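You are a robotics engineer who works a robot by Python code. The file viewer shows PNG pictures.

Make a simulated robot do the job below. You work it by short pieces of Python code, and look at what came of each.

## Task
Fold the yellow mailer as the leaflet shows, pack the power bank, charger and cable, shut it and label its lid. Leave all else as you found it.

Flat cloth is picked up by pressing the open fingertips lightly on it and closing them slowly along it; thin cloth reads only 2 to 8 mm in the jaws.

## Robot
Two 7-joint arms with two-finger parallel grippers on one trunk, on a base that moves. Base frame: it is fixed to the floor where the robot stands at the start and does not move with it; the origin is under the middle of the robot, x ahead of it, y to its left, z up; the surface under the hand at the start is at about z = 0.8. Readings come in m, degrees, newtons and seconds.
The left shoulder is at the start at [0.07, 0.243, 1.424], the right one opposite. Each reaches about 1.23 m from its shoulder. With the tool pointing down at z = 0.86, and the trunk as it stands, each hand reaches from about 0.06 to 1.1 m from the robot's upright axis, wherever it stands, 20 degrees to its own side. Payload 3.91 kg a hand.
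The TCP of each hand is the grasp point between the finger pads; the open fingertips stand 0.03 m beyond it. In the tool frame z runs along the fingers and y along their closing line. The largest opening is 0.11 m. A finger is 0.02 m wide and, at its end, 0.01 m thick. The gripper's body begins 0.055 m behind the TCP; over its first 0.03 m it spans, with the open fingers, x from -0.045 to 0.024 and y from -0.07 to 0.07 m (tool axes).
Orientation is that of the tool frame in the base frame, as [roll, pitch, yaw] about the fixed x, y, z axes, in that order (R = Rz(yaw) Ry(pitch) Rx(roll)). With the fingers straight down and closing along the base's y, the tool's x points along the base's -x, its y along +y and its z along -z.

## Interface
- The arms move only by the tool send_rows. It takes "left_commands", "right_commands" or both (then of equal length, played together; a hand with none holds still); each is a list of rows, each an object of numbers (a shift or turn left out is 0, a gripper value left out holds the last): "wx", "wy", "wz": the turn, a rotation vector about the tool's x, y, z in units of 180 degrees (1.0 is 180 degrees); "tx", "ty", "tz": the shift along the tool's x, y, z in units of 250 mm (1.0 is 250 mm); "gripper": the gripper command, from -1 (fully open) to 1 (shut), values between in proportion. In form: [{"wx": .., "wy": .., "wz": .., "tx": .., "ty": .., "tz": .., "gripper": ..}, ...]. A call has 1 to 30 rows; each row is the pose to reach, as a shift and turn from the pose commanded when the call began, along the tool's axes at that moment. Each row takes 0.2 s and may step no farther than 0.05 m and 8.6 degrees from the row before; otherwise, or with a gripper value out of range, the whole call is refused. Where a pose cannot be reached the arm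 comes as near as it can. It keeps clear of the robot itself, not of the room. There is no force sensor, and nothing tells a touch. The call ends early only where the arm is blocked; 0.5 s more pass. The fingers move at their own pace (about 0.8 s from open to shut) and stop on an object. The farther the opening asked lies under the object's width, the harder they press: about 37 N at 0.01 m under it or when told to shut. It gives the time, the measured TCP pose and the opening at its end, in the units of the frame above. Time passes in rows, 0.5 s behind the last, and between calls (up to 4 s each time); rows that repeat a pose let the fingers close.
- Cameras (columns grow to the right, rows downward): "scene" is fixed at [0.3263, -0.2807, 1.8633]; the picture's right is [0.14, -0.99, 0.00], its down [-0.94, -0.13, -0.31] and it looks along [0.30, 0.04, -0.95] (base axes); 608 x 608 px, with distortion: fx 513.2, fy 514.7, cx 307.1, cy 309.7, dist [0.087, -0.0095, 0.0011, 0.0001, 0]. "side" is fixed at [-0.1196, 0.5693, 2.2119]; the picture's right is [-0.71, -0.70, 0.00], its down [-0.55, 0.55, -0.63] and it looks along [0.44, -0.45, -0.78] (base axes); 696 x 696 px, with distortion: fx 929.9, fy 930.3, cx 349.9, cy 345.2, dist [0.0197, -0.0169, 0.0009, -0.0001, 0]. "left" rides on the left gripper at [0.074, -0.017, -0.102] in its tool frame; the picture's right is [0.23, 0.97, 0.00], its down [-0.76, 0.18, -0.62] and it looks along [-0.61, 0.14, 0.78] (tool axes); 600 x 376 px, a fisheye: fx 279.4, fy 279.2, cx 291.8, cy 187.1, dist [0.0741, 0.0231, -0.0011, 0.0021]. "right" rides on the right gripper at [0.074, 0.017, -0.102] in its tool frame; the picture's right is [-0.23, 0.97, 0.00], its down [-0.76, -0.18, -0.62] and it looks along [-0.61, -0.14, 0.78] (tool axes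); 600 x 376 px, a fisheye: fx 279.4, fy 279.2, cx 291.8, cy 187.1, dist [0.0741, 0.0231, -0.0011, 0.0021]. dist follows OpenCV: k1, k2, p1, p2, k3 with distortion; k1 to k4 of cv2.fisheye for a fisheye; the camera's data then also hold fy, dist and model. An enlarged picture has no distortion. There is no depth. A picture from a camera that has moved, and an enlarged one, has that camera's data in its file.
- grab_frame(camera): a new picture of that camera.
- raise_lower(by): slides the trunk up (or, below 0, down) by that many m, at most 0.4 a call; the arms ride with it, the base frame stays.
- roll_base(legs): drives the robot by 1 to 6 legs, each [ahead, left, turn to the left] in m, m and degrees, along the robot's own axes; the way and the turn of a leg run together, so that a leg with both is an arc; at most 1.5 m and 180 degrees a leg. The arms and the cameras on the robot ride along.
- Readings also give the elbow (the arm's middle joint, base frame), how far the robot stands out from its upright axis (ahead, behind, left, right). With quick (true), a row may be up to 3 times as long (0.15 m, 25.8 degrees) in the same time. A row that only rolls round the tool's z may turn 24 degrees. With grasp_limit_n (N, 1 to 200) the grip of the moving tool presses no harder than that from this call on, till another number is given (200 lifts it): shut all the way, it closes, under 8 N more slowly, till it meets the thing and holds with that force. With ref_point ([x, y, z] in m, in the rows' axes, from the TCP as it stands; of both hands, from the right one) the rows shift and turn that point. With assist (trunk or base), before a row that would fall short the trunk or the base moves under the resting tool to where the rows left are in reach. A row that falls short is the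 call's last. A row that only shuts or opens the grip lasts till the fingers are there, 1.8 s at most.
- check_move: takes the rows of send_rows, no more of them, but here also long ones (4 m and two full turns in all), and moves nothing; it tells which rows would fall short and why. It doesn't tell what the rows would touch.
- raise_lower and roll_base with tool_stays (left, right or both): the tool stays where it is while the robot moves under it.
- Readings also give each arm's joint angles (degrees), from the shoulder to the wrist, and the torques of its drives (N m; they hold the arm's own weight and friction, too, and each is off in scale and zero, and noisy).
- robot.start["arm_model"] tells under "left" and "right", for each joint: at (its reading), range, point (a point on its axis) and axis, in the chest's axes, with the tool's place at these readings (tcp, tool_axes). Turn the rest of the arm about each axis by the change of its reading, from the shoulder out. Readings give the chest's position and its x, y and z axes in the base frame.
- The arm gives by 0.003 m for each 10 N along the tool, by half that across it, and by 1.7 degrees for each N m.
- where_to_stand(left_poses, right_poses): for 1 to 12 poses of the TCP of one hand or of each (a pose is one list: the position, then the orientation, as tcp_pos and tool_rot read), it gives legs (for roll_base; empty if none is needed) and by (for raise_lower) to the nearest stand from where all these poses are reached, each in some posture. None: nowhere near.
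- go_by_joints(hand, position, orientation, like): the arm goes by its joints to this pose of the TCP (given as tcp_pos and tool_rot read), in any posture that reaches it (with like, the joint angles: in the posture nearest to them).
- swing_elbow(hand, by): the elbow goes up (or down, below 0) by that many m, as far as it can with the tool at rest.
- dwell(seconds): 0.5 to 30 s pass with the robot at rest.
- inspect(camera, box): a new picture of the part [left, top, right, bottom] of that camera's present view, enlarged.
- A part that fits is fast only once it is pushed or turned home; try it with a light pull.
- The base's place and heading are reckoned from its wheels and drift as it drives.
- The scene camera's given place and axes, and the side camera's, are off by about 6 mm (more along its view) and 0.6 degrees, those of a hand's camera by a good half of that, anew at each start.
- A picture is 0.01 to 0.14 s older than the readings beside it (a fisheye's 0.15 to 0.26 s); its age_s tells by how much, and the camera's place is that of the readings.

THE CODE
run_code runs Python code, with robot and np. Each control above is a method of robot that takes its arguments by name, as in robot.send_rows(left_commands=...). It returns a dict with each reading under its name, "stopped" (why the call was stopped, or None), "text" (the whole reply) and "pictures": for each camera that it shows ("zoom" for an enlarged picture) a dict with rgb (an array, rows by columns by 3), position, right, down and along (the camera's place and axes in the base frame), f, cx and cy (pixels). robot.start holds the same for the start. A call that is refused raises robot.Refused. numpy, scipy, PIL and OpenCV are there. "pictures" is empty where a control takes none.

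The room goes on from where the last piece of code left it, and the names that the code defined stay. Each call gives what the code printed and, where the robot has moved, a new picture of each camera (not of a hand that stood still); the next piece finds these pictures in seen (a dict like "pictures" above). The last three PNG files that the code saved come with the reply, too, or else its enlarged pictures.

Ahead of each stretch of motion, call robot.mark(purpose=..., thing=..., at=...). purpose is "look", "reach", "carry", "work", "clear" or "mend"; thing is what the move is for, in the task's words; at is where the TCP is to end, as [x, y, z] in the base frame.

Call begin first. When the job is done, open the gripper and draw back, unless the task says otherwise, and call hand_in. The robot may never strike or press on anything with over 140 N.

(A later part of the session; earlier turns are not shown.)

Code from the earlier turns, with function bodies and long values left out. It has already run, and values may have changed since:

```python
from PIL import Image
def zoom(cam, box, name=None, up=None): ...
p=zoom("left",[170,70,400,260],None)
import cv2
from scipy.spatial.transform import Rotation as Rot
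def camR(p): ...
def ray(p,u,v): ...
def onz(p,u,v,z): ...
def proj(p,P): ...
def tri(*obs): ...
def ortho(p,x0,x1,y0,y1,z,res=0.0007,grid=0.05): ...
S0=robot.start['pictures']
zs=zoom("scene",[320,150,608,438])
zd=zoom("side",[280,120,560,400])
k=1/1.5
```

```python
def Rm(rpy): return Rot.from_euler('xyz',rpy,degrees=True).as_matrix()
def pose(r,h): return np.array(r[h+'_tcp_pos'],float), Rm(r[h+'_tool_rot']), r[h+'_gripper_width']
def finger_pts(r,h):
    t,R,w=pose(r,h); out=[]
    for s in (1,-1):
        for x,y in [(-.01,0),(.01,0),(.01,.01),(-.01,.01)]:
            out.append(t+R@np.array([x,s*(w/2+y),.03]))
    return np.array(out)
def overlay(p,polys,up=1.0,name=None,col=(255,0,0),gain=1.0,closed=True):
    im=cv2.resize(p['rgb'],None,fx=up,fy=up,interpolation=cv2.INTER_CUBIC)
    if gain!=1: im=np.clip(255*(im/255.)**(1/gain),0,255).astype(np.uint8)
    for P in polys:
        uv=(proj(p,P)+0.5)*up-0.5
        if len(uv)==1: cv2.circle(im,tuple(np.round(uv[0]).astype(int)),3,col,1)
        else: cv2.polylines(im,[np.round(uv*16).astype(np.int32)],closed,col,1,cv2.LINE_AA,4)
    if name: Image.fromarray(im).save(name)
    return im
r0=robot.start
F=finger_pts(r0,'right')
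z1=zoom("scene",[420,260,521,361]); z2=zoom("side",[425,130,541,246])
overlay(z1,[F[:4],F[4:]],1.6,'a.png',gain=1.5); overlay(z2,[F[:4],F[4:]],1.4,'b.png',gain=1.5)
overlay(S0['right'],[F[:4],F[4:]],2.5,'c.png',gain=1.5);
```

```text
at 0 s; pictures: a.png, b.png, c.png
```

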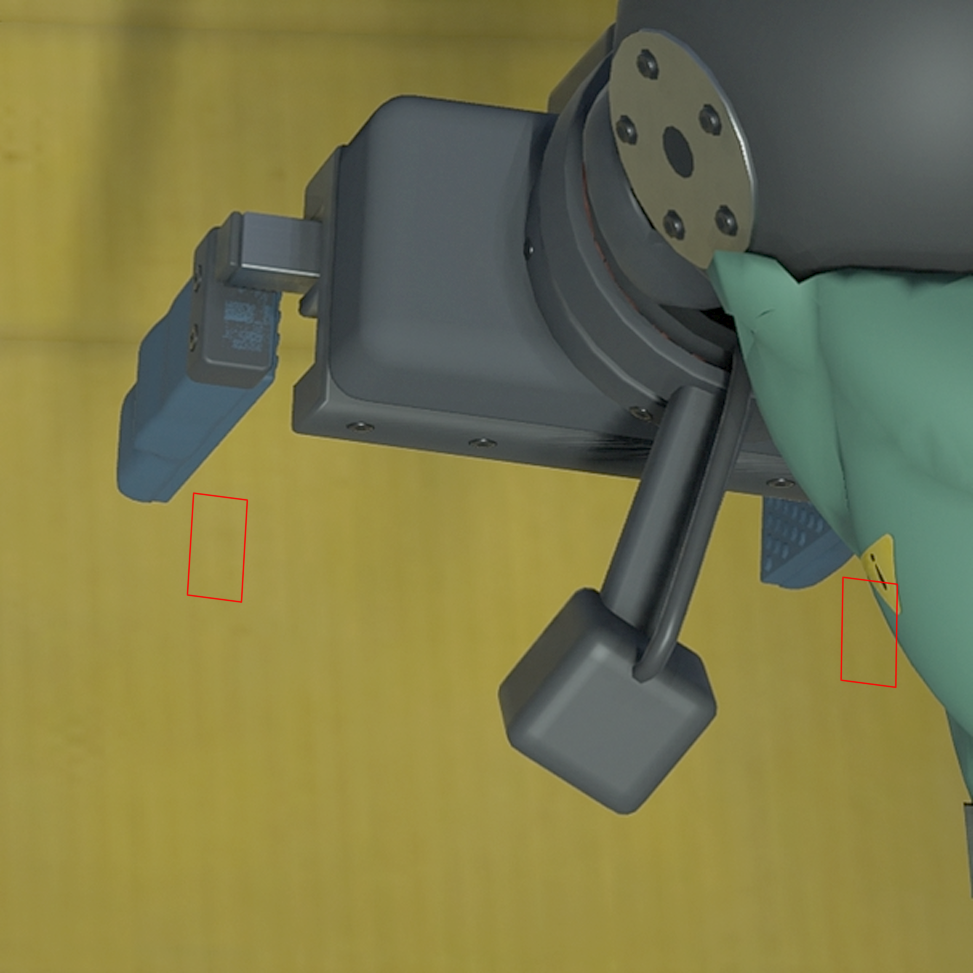

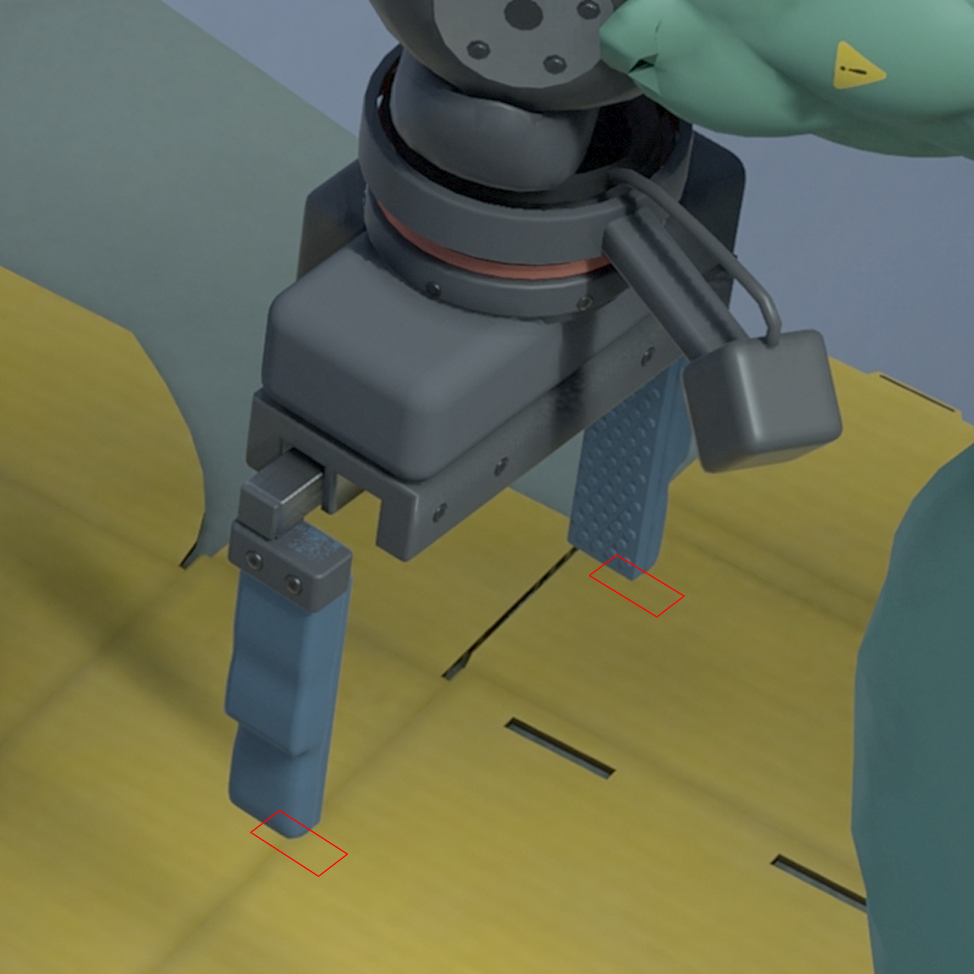

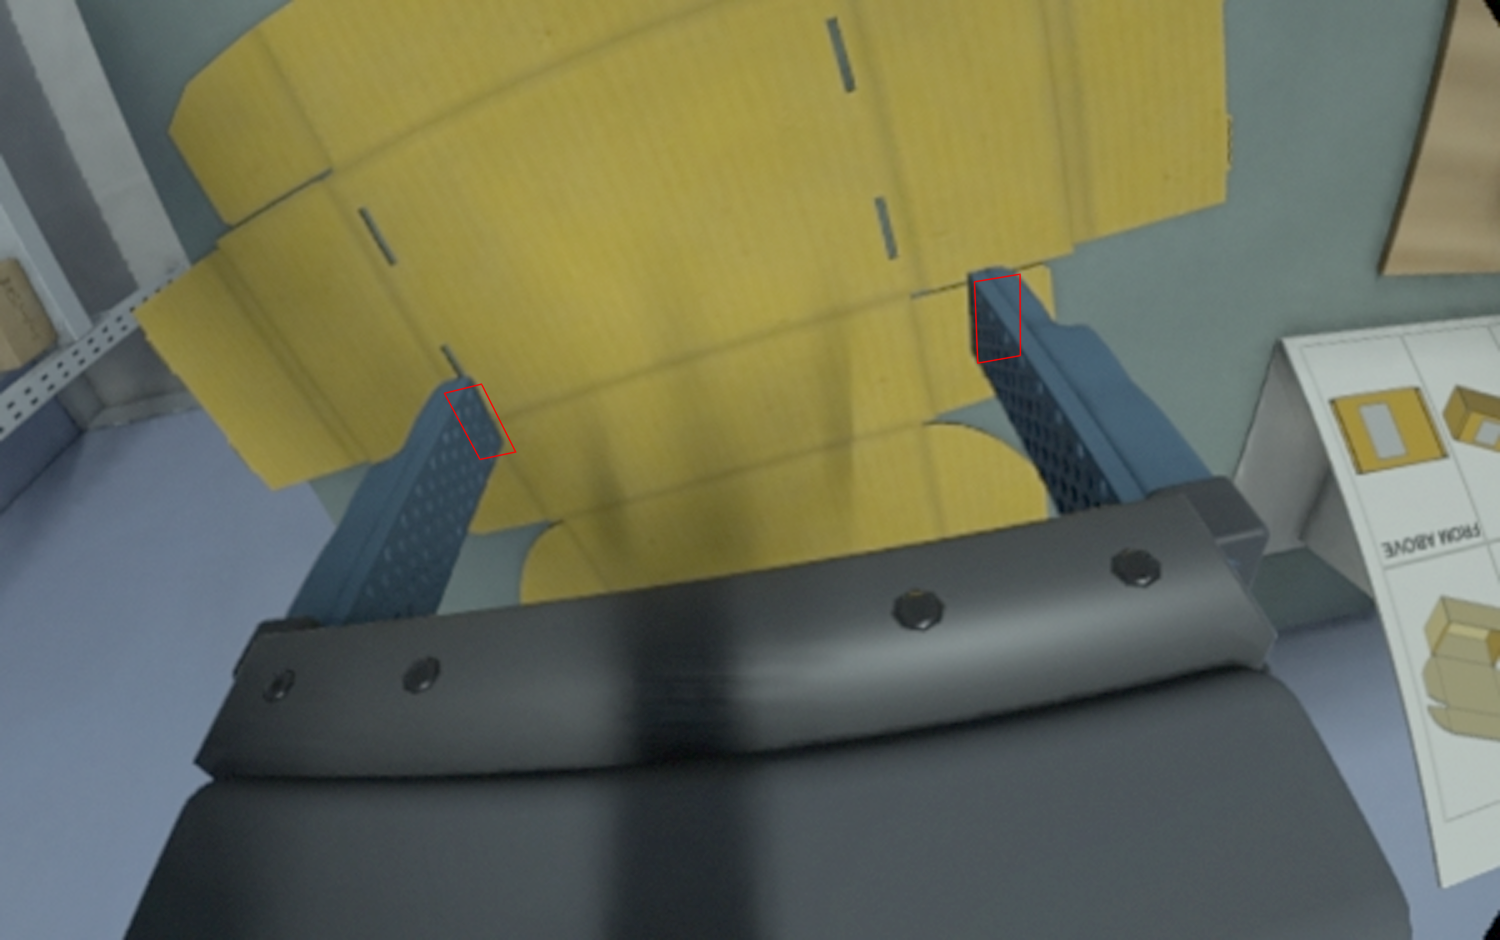

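```python
FL=finger_pts(r0,'left')
z3=zoom("scene",[115,140,216,241]); z4=zoom("side",[115,290,231,406])
overlay(z3,[FL[:4],FL[4:]],1.6,'a.png',gain=1.6); overlay(z4,[FL[:4],FL[4:]],1.4,'b.png',gain=1.6)
overlay(S0['left'],[FL[:4],FL[4:]],2.5,'c.png',gain=1.8);
```

```text
at 0 s; pictures: a.png, b.png, c.png
```

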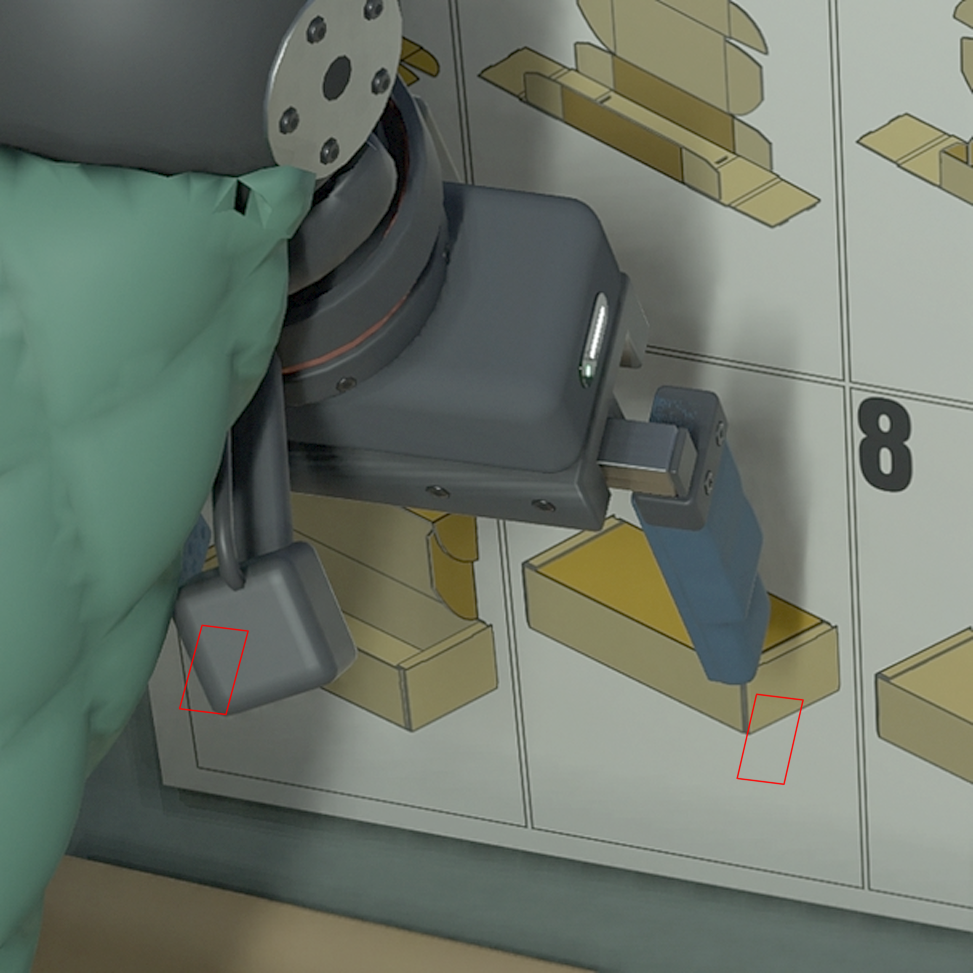

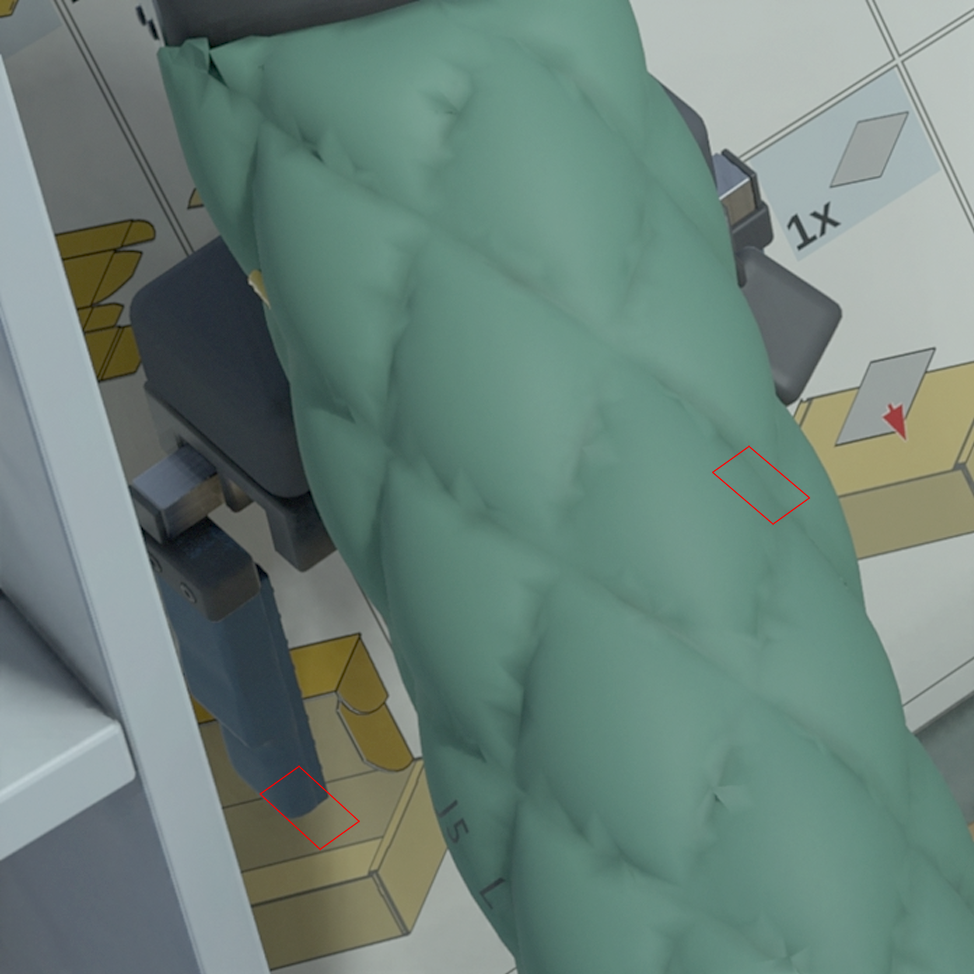

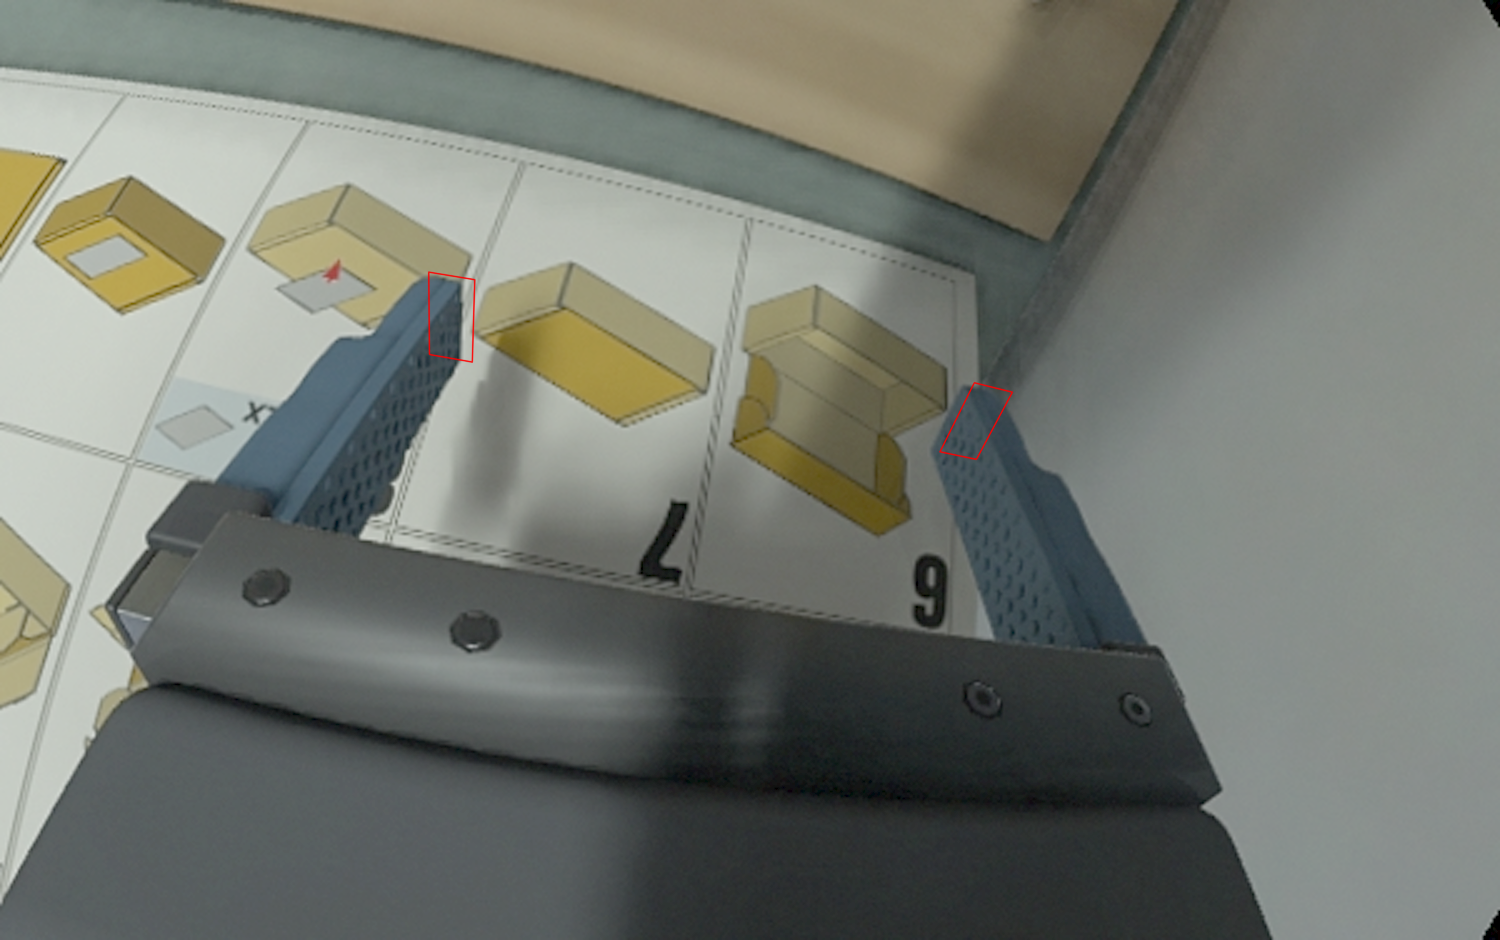

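```python
from scipy.optimize import least_squares
za=zoom("scene",[100,70,340,270]); zb=zoom("scene",[80,230,290,410]); zc=zoom("side",[230,330,430,530])
OBS=[]  # (cam, picdict(no rgb), u, v, key or xyz, sigma px)
def strip(p): return {a:b for a,b in p.items() if a!='rgb'}
def add(cam,p,uv,key,up=1.0,sig=1.0):
    OBS.append((cam,strip(p),(uv[0]+.5)/up-.5,(uv[1]+.5)/up-.5,key,sig))
def addo(cam,p,cr,key,sig):
    P=[1.05-cr[1]*.0007,-.25-cr[0]*.0007,.802]; add(cam,p,proj(p,P)[0],key,1,sig)
def tp(r,h,x,s,y=0,z=.03):
    t,R,w=pose(r,h); return t+R@np.array([x,s*(w/2+y),z])
sc={'sLB':(300,507),'sLF':(312,622),'sRF':(632,589),'iLB':(51,490),'iLF':(71,690),'oLB':(170,467),'oLF':(193,688),'kL':(150,124),'kR':(691,71),'dL1':(175,169),'dL2':(183,260),'dR1':(677,119),'eF1':(219,768),'eF2':(257,783),'eB1':(180,381),'eB2':(213,360),'iRB':(860,408)}
sd={'sLB':(328,520),'sLF':(341,636),'sRB':(656,484),'iLB':(75,505),'iLF':(96,707),'oLB':(197,481),'oLF':(220,703),'kL':(174,137),'kR':(724,75),'dL1':(199,182),'dL2':(208,273),'dR1':(710,125),'eF1':(246,786),'eF2':(285,799),'eB1':(205,395),'eB2':(239,373)}
rh={'sLB':(327,541),'sLF':(338,655),'sRF':(662,622),'iLB':(78,523),'oLB':(197,501),'iRB':(893,440)}
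for k_,v in sc.items(): addo('scene',zs,v,'m_'+k_,1.0)
for k_,v in sd.items(): addo('side',zd,v,'m_'+k_,1.0)
for k_,v in rh.items(): addo('right',S0['right'],v,'m_'+k_,0.7)
e=.0098
add('scene',z1,(168,500),tp(r0,'right',e,1),1.6,2); add('scene',z1,(762,582),tp(r0,'right',e,-1),1.6,2)
add('side',z2,(320,822),tp(r0,'right',e,1),1.4,2); add('side',z2,(569,541),tp(r0,'right',-e,-1),1.4,2); add('side',z2,(634,580),tp(r0,'right',e,-1),1.4,2)
for uv,x,s in [((968,273),e,1),((972,352),-e,1),((470,377),e,-1),((504,442),-e,-1)]: add('right',S0['right'],uv,tp(r0,'right',x,s),2.5,1)
add('scene',z3,(708,680),tp(r0,'left',e,-1),1.6,2); add('side',z4,(328,798),tp(r0,'left',e,1),1.4,2)
for uv,x,s in [((460,281),e,-1),((460,360),-e,-1),((965,387),e,1),((932,450),-e,1)]: add('left',S0['left'],uv,tp(r0,'left',x,s),2.5,1)
for key,a,b,c in [('l6',(412,730),(409,933),(816,286)),('l7',(747,733),None,(571,262)),('lc',(163,785),None,(974,272)),('g67',(529,827),None,(749,219)),('g78',(866,888),None,(522,164)),('gx',None,(897,60),(131,460)),('arrow',None,(905,438),(338,260))]:
    if a: add('scene',z3,a,key,1.6,1.5)
    if b: add('side',z4,b,key,1.4,1.5)
    add('left',S0['left'],c,key,2.5,.7)
add('scene',za,(543,515),'lr',1,1); add('right',S0['right'],(1281,340),'lr',2.5,.7); add('side',zd,(139,721),'lr',1.5,1)
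add('scene',zb,(590,141),'bBR',1,1.5); add('right',S0['right'],(1381,273),'bBR',2.5,1); add('side',zc,(396,53),'bBR',1.5,2)
add('scene',zb,(490,529),'bFR',1,1.5); add('side',zc,(940,570),'bFR',1.5,2)
for i,(a,b) in enumerate(zip([(298,297),(460,333),(431,443),(264,404)],[(365,479),(629,297),(778,441),(512,629)])):
    add('scene',zb,a,'lab%d'%i,1,1); add('side',zc,b,'lab%d'%i,1.5,1)
CAMS=['scene','side','left','right']
CAL={c:np.zeros(6) for c in CAMS}
def fix(p,cam,x=None):
    x=CAL[cam] if x is None else x
    q=dict(p); R=camR(p); U,_,Vt=np.linalg.svd(R); R=U@Vt
    q['position']=np.array(p['position'])+R@x[:3]; R2=R@Rot.from_rotvec(x[3:]).as_matrix()
    q['right'],q['down'],q['along']=R2.T; return q
def bundle(verbose=True):
    keys=sorted({o[4] for o in OBS if isinstance(o[4],str)})
    init=[]
    for k_ in keys:
        ob=[(fix(o[1],o[0]),o[2],o[3]) for o in OBS if isinstance(o[4],str) and o[4]==k_]
        init.append(onz(*ob[0],.803) if k_[:2]=='m_' or len(ob)<2 else tri(*ob)[0])
    idx={k_:i for i,k_ in enumerate(keys)}
    def res(x):
        cal={c:x[6*i:6*i+6] for i,c in enumerate(CAMS)}; zt=x[24]; P=x[25:].reshape(-1,3); out=[]
        for cam,p,u,v,key,sig in OBS:
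            X=P[idx[key]] if isinstance(key,str) else key
            out+=list((proj(fix(p,cam,cal[cam]),X)[0]-[u,v])/sig)
        for c in CAMS:
            s=1 if c in('scene','side') else .55
            out+=list(cal[c][:3]/(np.array([.005,.005,.009])*s))+list(cal[c][3:]/np.radians(.5*s))
        for k_ in keys:
            if k_[:2]=='m_': out.append((P[idx[k_],2]-zt)/.0005)
        return np.array(out)
    x0=np.concatenate([CAL[c] for c in CAMS]+[[.803]]+init)
    s=least_squares(res,x0,loss='soft_l1',f_scale=2,x_scale=.005)
    for i,c in enumerate(CAMS): CAL[c]=s.x[6*i:6*i+6]
    cov=np.linalg.inv(s.jac.T@s.jac)
    PT={k_:s.x[25:].reshape(-1,3)[i] for k_,i in idx.items()}
    if verbose:
        for c in CAMS: print(c,CAL[c][:3]*1000,np.degrees(CAL[c][3:]))
        rr=res(s.x)[:2*len(OBS)].reshape(-1,2); print('zt',s.x[24],np.sqrt(cov[24,24]),'rms',np.sqrt((rr**2).mean()))
        for o,q in zip(OBS,rr):
            if np.abs(q).max()>2: print(o[0],o[4],q)
    return PT,s.x[24]
PT,zt=bundle()
for k_,v in PT.items(): print(k_,v)
```

```text
scene [  1.0077   5.702  -12.0727] [-0.829   0.5106 -0.2492]
side [ 3.9264 -1.8099  3.352 ] [-0.2746  0.0445  0.1215]
left [ 2.4138 -0.1418  0.6361] [ 0.0253  0.0002 -0.0766]
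right [0.8682 1.4265 1.4827] [-0.1339  0.4064 -0.0062]
zt 0.8011233495413073 0.0009117001457184886 rms 0.41405014511619753
scene [0.7844 0.0182 0.9181] [-2.8006 -0.4905]
arrow [ 0.8167 -0.0444  0.8538]
bBR [ 0.7403 -0.1832  0.8049]
bFR [ 0.442  -0.1571  0.805 ]
g67 [0.7941 0.0836 0.8098]
g78 [0.7903 0.003  0.8094]
gx [ 0.8544 -0.0837  0.9196]
l6 [0.8054 0.1088 0.8295]
l7 [0.8101 0.0289 0.8409]
lab0 [ 0.5694 -0.0106  0.8829]
lab1 [ 0.5596 -0.1241  0.8829]
lab2 [ 0.4837 -0.1177  0.8812]
lab3 [ 0.4934 -0.0036  0.8836]
lc [0.793  0.1705 0.8084]
lr [ 0.7744 -0.2474  0.8035]
m_dL1 [ 0.9111 -0.3865  0.8011]
m_dL2 [ 0.8477 -0.3925  0.8011]
m_dR1 [ 0.9489 -0.7409  0.8011]
m_eB1 [ 0.763  -0.3905  0.8011]
m_eB2 [ 0.778  -0.4139  0.8011]
m_eF1 [ 0.491  -0.4189  0.8011]
m_eF2 [ 0.4813 -0.4459  0.8011]
m_iLB [ 0.6868 -0.3002  0.801 ]
m_iLF [ 0.546  -0.3144  0.8012]
m_iRB [ 0.747  -0.8723  0.8011]
m_kL [ 0.9424 -0.369   0.8011]
m_kR [ 0.9831 -0.7505  0.8011]
m_oLB [ 0.7029 -0.3844  0.8012]
m_oLF [ 0.5481 -0.4005  0.8012]
m_sLB [ 0.6753 -0.4759  0.8011]
m_sLF [ 0.5947 -0.4845  0.8012]
m_sRB [ 0.6995 -0.7035  0.8011]
m_sRF [ 0.6188 -0.7112  0.8011]
at 0 s; pictures: 019_zoom.png, 020_zoom.png, 021_zoom.png
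```

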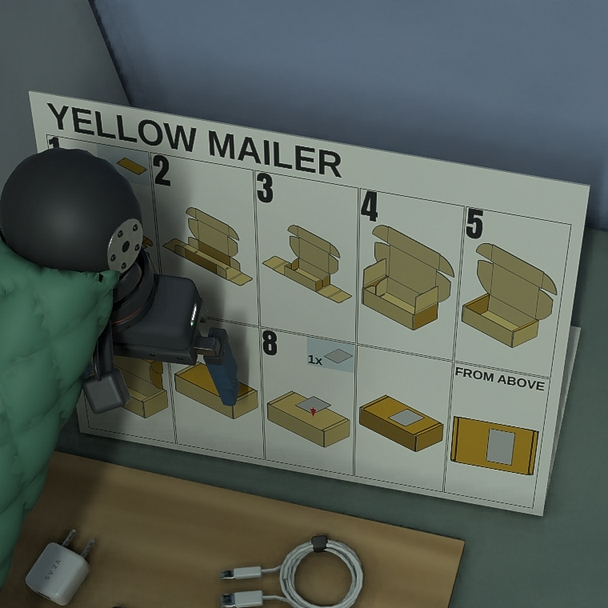

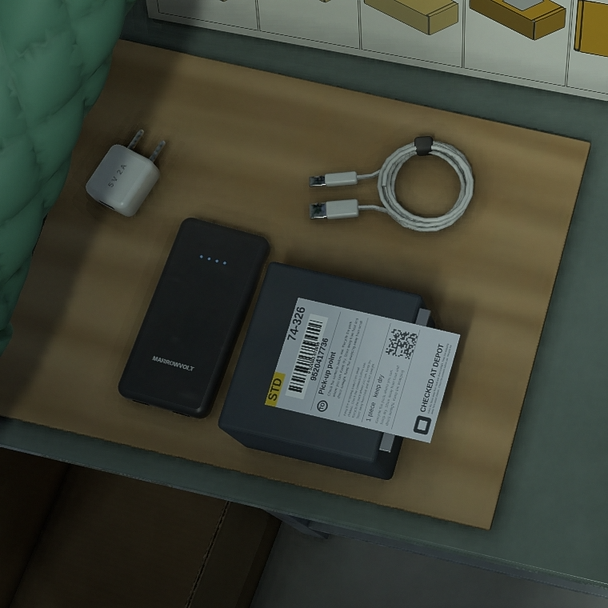

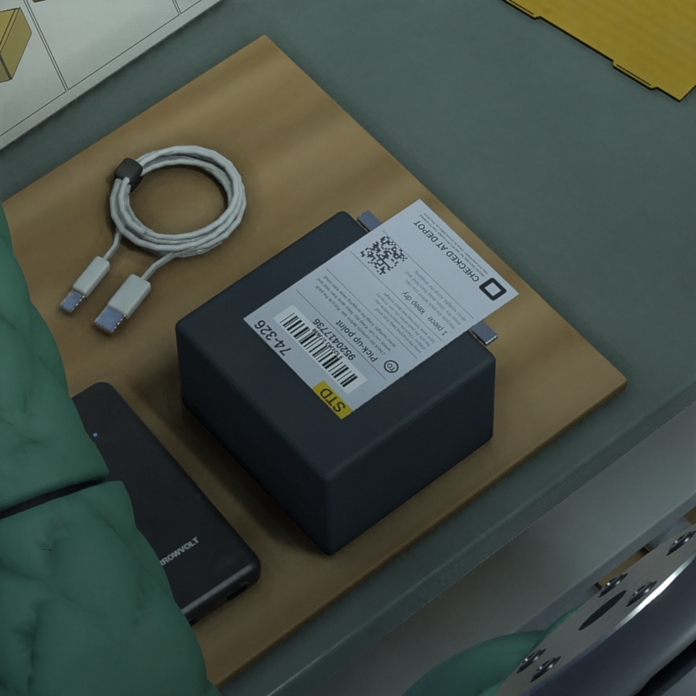

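```python
def Z(cam,box): 
    return fix(robot.inspect(camera=cam,box=[int(b) for b in box])['pictures']['zoom'],cam)
def frame(c,yaw,z=0.):
    T=np.eye(4);T[:3,:3]=Rm([0,0,yaw]);T[:3,3]=[c[0],c[1],z];return T
def app(T,P): return np.array(P,float)@T[:3,:3].T+T[:3,3]
def orthoT(p,T,x0,x1,y0,y1,z=0,res=0.0004,grid=0.02,gain=1.3,lines=False):
    xs=np.arange(x1,x0,-res);ys=np.arange(y1,y0,-res)
    X,Y=np.meshgrid(xs,ys,indexing='ij')
    uv=proj(p,app(T,np.stack([X.ravel(),Y.ravel(),np.full(X.size,z)],1))).astype(np.float32)
    im=cv2.remap(p['rgb'],uv[:,0].reshape(X.shape),uv[:,1].reshape(X.shape),cv2.INTER_CUBIC)
    im=np.ascontiguousarray(np.clip(255*(im/255.)**(1/gain),0,255).astype(np.uint8))
    if grid:
        for x in np.arange(np.ceil(x0/grid)*grid,x1,grid):
            r=int(round((x1-x)/res)); cv2.line(im,(0,r),(im.shape[1] if lines else 12,r),(255,255,255),1); cv2.putText(im,'%d'%round(x*1000),(14,r+4),0,0.4,(255,255,255),1)
        for y in np.arange(np.ceil(y0/grid)*grid,y1,grid):
            c=int(round((y1-y)/res)); cv2.line(im,(c,0),(c,im.shape[0] if lines else 12),(255,255,255),1); cv2.putText(im,'%d'%round(y*1000),(c-14,24),0,0.4,(255,255,255),1)
    return im
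def save(im,n): Image.fromarray(im).save(n)
TB=frame([.6471,-.5938],6.07,.8011)
def boxaround(cam,P,pad=8):
    uv=proj(S0[cam],P); c=(uv.min(0)+uv.max(0))/2; s=(uv.max(0)-uv.min(0)).max()/2+pad
    n=S0[cam]['rgb'].shape[0]; s=min(s,n/2); c=np.clip(c,s,n-s)
    return [c[0]-s,c[1]-s,c[0]+s,c[1]+s]
def ZP(cam,P,pad=8):
    uv=proj(fix(S0[cam],cam),P); c=(uv.min(0)+uv.max(0))/2; s=(uv.max(0)-uv.min(0)).max()/2+pad
    n=S0[cam]['rgb'].shape[0]; s=min(s,n/2); c=np.clip(c,s,n-s)
    return Z(cam,[c[0]-s,c[1]-s,c[0]+s,c[1]+s])
def rect(x0,x1,y0,y1,z=0): return np.array([[x0,y0,z],[x1,y0,z],[x1,y1,z],[x0,y1,z]])
p=ZP('scene',app(TB,rect(-.16,.10,.08,.31)))
save(orthoT(p,TB,-.16,.10,.08,.31,res=.00025,grid=.01),'a.png')
p=ZP('scene',app(TB,rect(.07,.40,.06,.22)))
save(orthoT(p,TB,.07,.40,.04,.22,res=.00025,grid=.01),'b.png')
p=ZP('side',app(TB,rect(-.16,.10,.08,.31)))
save(orthoT(p,TB,-.16,.10,.08,.31,res=.00025,grid=.01),'c.png')
```

```text
at 0 s; pictures: a.png, b.png, c.png
```

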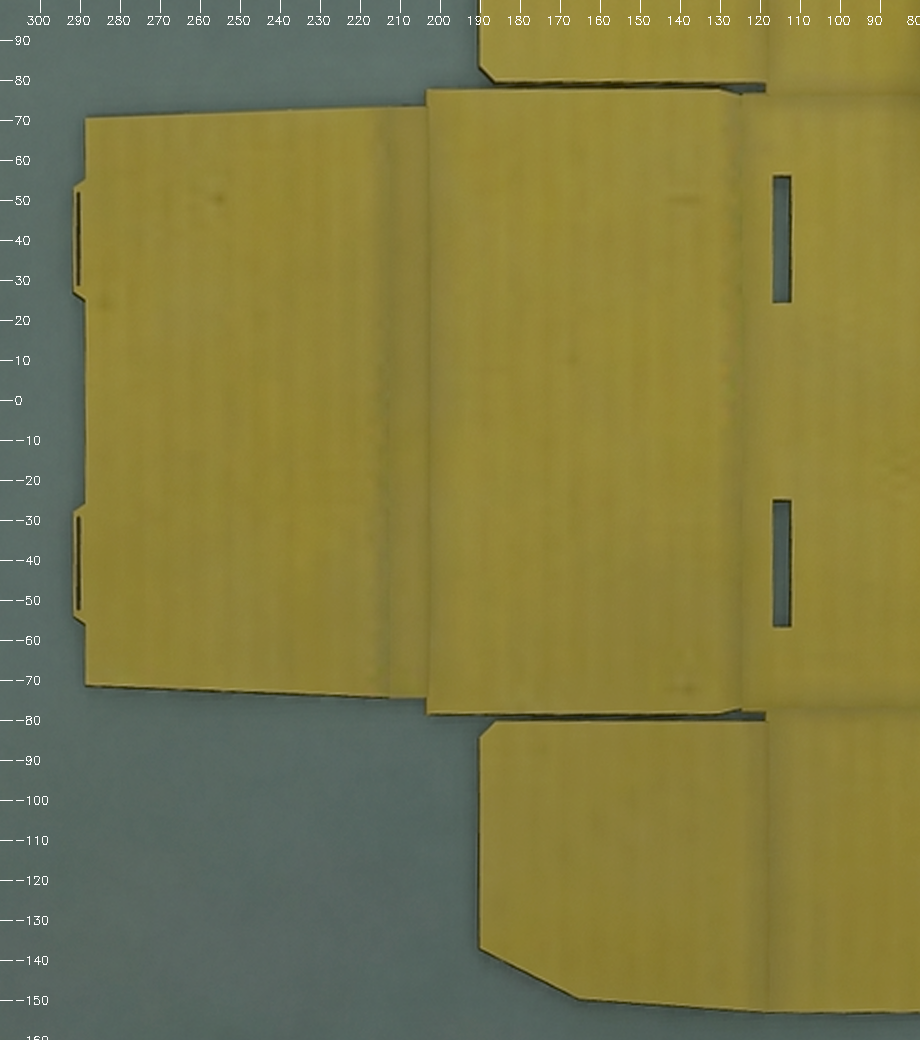

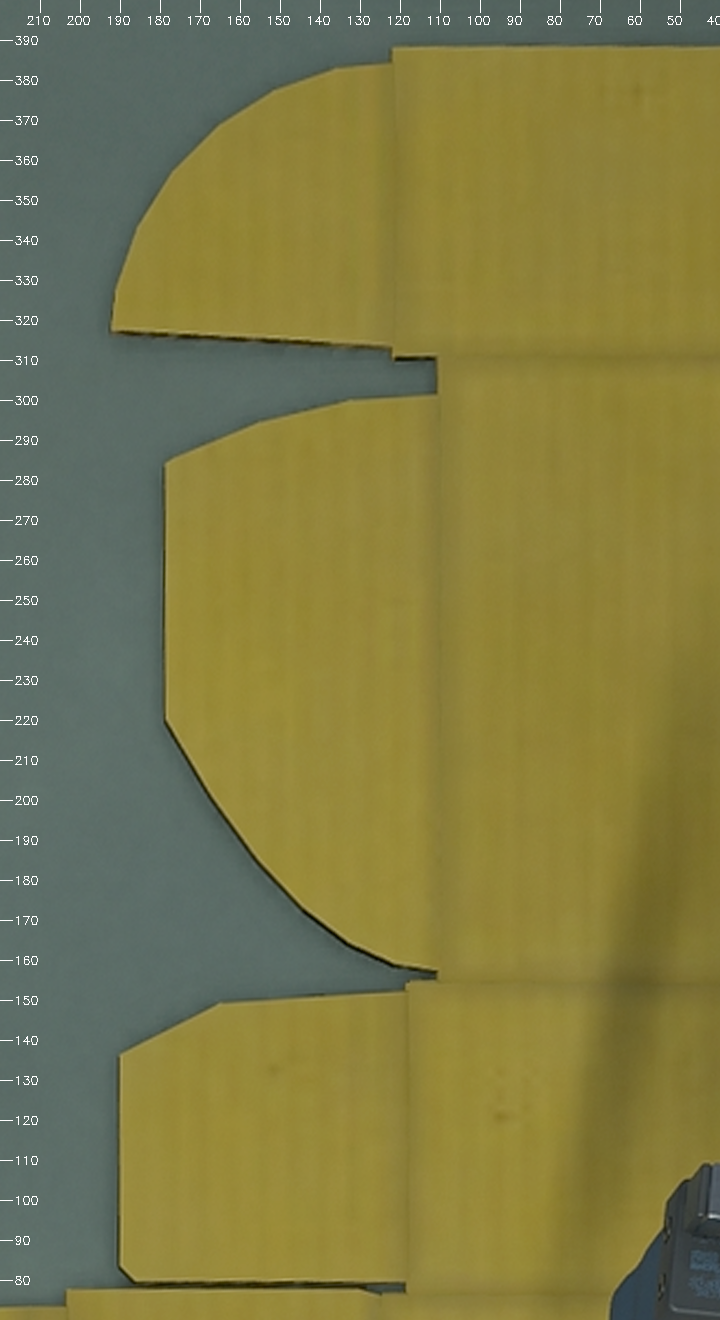

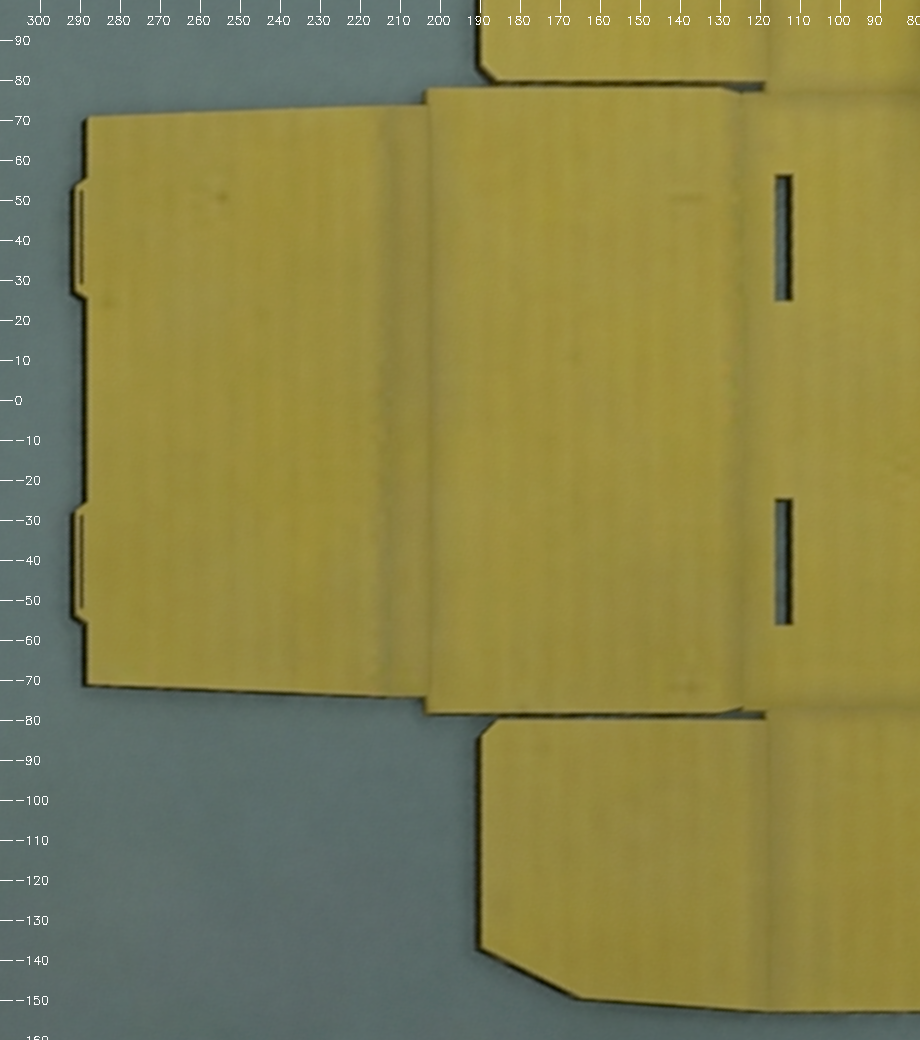

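```python
sc0=fix(S0['scene'],'scene'); sd0=fix(S0['side'],'side'); rh0=fix(S0['right'],'right'); lh0=fix(S0['left'],'left')
print('table corners',onz(sc0,574,486,.7995),onz(sc0,595,194,.7995),onz(sc0,335,144,.7995),onz(sc0,260,410,.7995), onz(sd0,431,122,.7995))
# shelf upright: vertical line seen in side and right cams
for nm,p,uvs in [('side',sd0,[(696,61),(679,114)]),('right',rh0,[(0,163),(30,138),(62,112)])]:
    for uv in uvs:
        d=ray(p,*uv); print(nm,p['position'],d,np.degrees(np.arctan2(d[1],d[0])))
def xy_inter(p1,uv1,p2,uv2):
    d1=ray(p1,*uv1)[:2];d2=ray(p2,*uv2)[:2];t=np.linalg.solve(np.stack([d1,-d2],1),p2['position'][:2]-p1['position'][:2]);return p1['position'][:2]+t[0]*d1
print('upright',xy_inter(sd0,(679,114),rh0,(0,175)))
print('floor pts',[onz(rh0,*uv,0) for uv in [(34,172),(76,164),(60,120),(45,118),(10,0),(30,0)]])
T0=np.eye(4)
save(orthoT(sc0,T0,0.2,1.15,-0.9,0.35,z=.80,res=.0012,grid=.1),'a.png')
save(orthoT(sd0,T0,0.2,1.15,-0.9,0.55,z=.80,res=.0012,grid=.1),'b.png')
```

```text
table corners [ 0.3657 -0.8082  0.7995] [ 1.0127 -0.8643  0.7995] [ 1.0673 -0.2577  0.7995] [ 0.4191 -0.1818  0.7995] [ 1.0161 -0.8622  0.7995]
side [-0.1199  0.564   2.2104] [ 0.3084 -0.7879 -0.533 ] -68.62316391318149
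side [-0.1199  0.564   2.2104] [ 0.2974 -0.7619 -0.5754] -68.67944181123408
right [ 0.556  -0.5243  1.1105] [ 0.1147 -0.8619 -0.4939] -82.42182126383759
right [ 0.556  -0.5243  1.1105] [ 0.1053 -0.8028 -0.5868] -82.53042323201706
right [ 0.556  -0.5243  1.1105] [ 0.0903 -0.727  -0.6807] -82.91993678159903
upright [ 0.7348 -1.6259]
floor pts [array([ 0.9512, -2.2123,  0.    ]), array([ 0.9908, -1.8398,  0.    ]), array([ 0.7355, -1.7534,  0.    ]), array([ 0.6938, -1.8427,  0.    ]), array([ 0.1475, -1.6616,  0.    ]), array([ 0.199 , -1.5562,  0.    ])]
at 0 s; pictures: a.png, b.png
```

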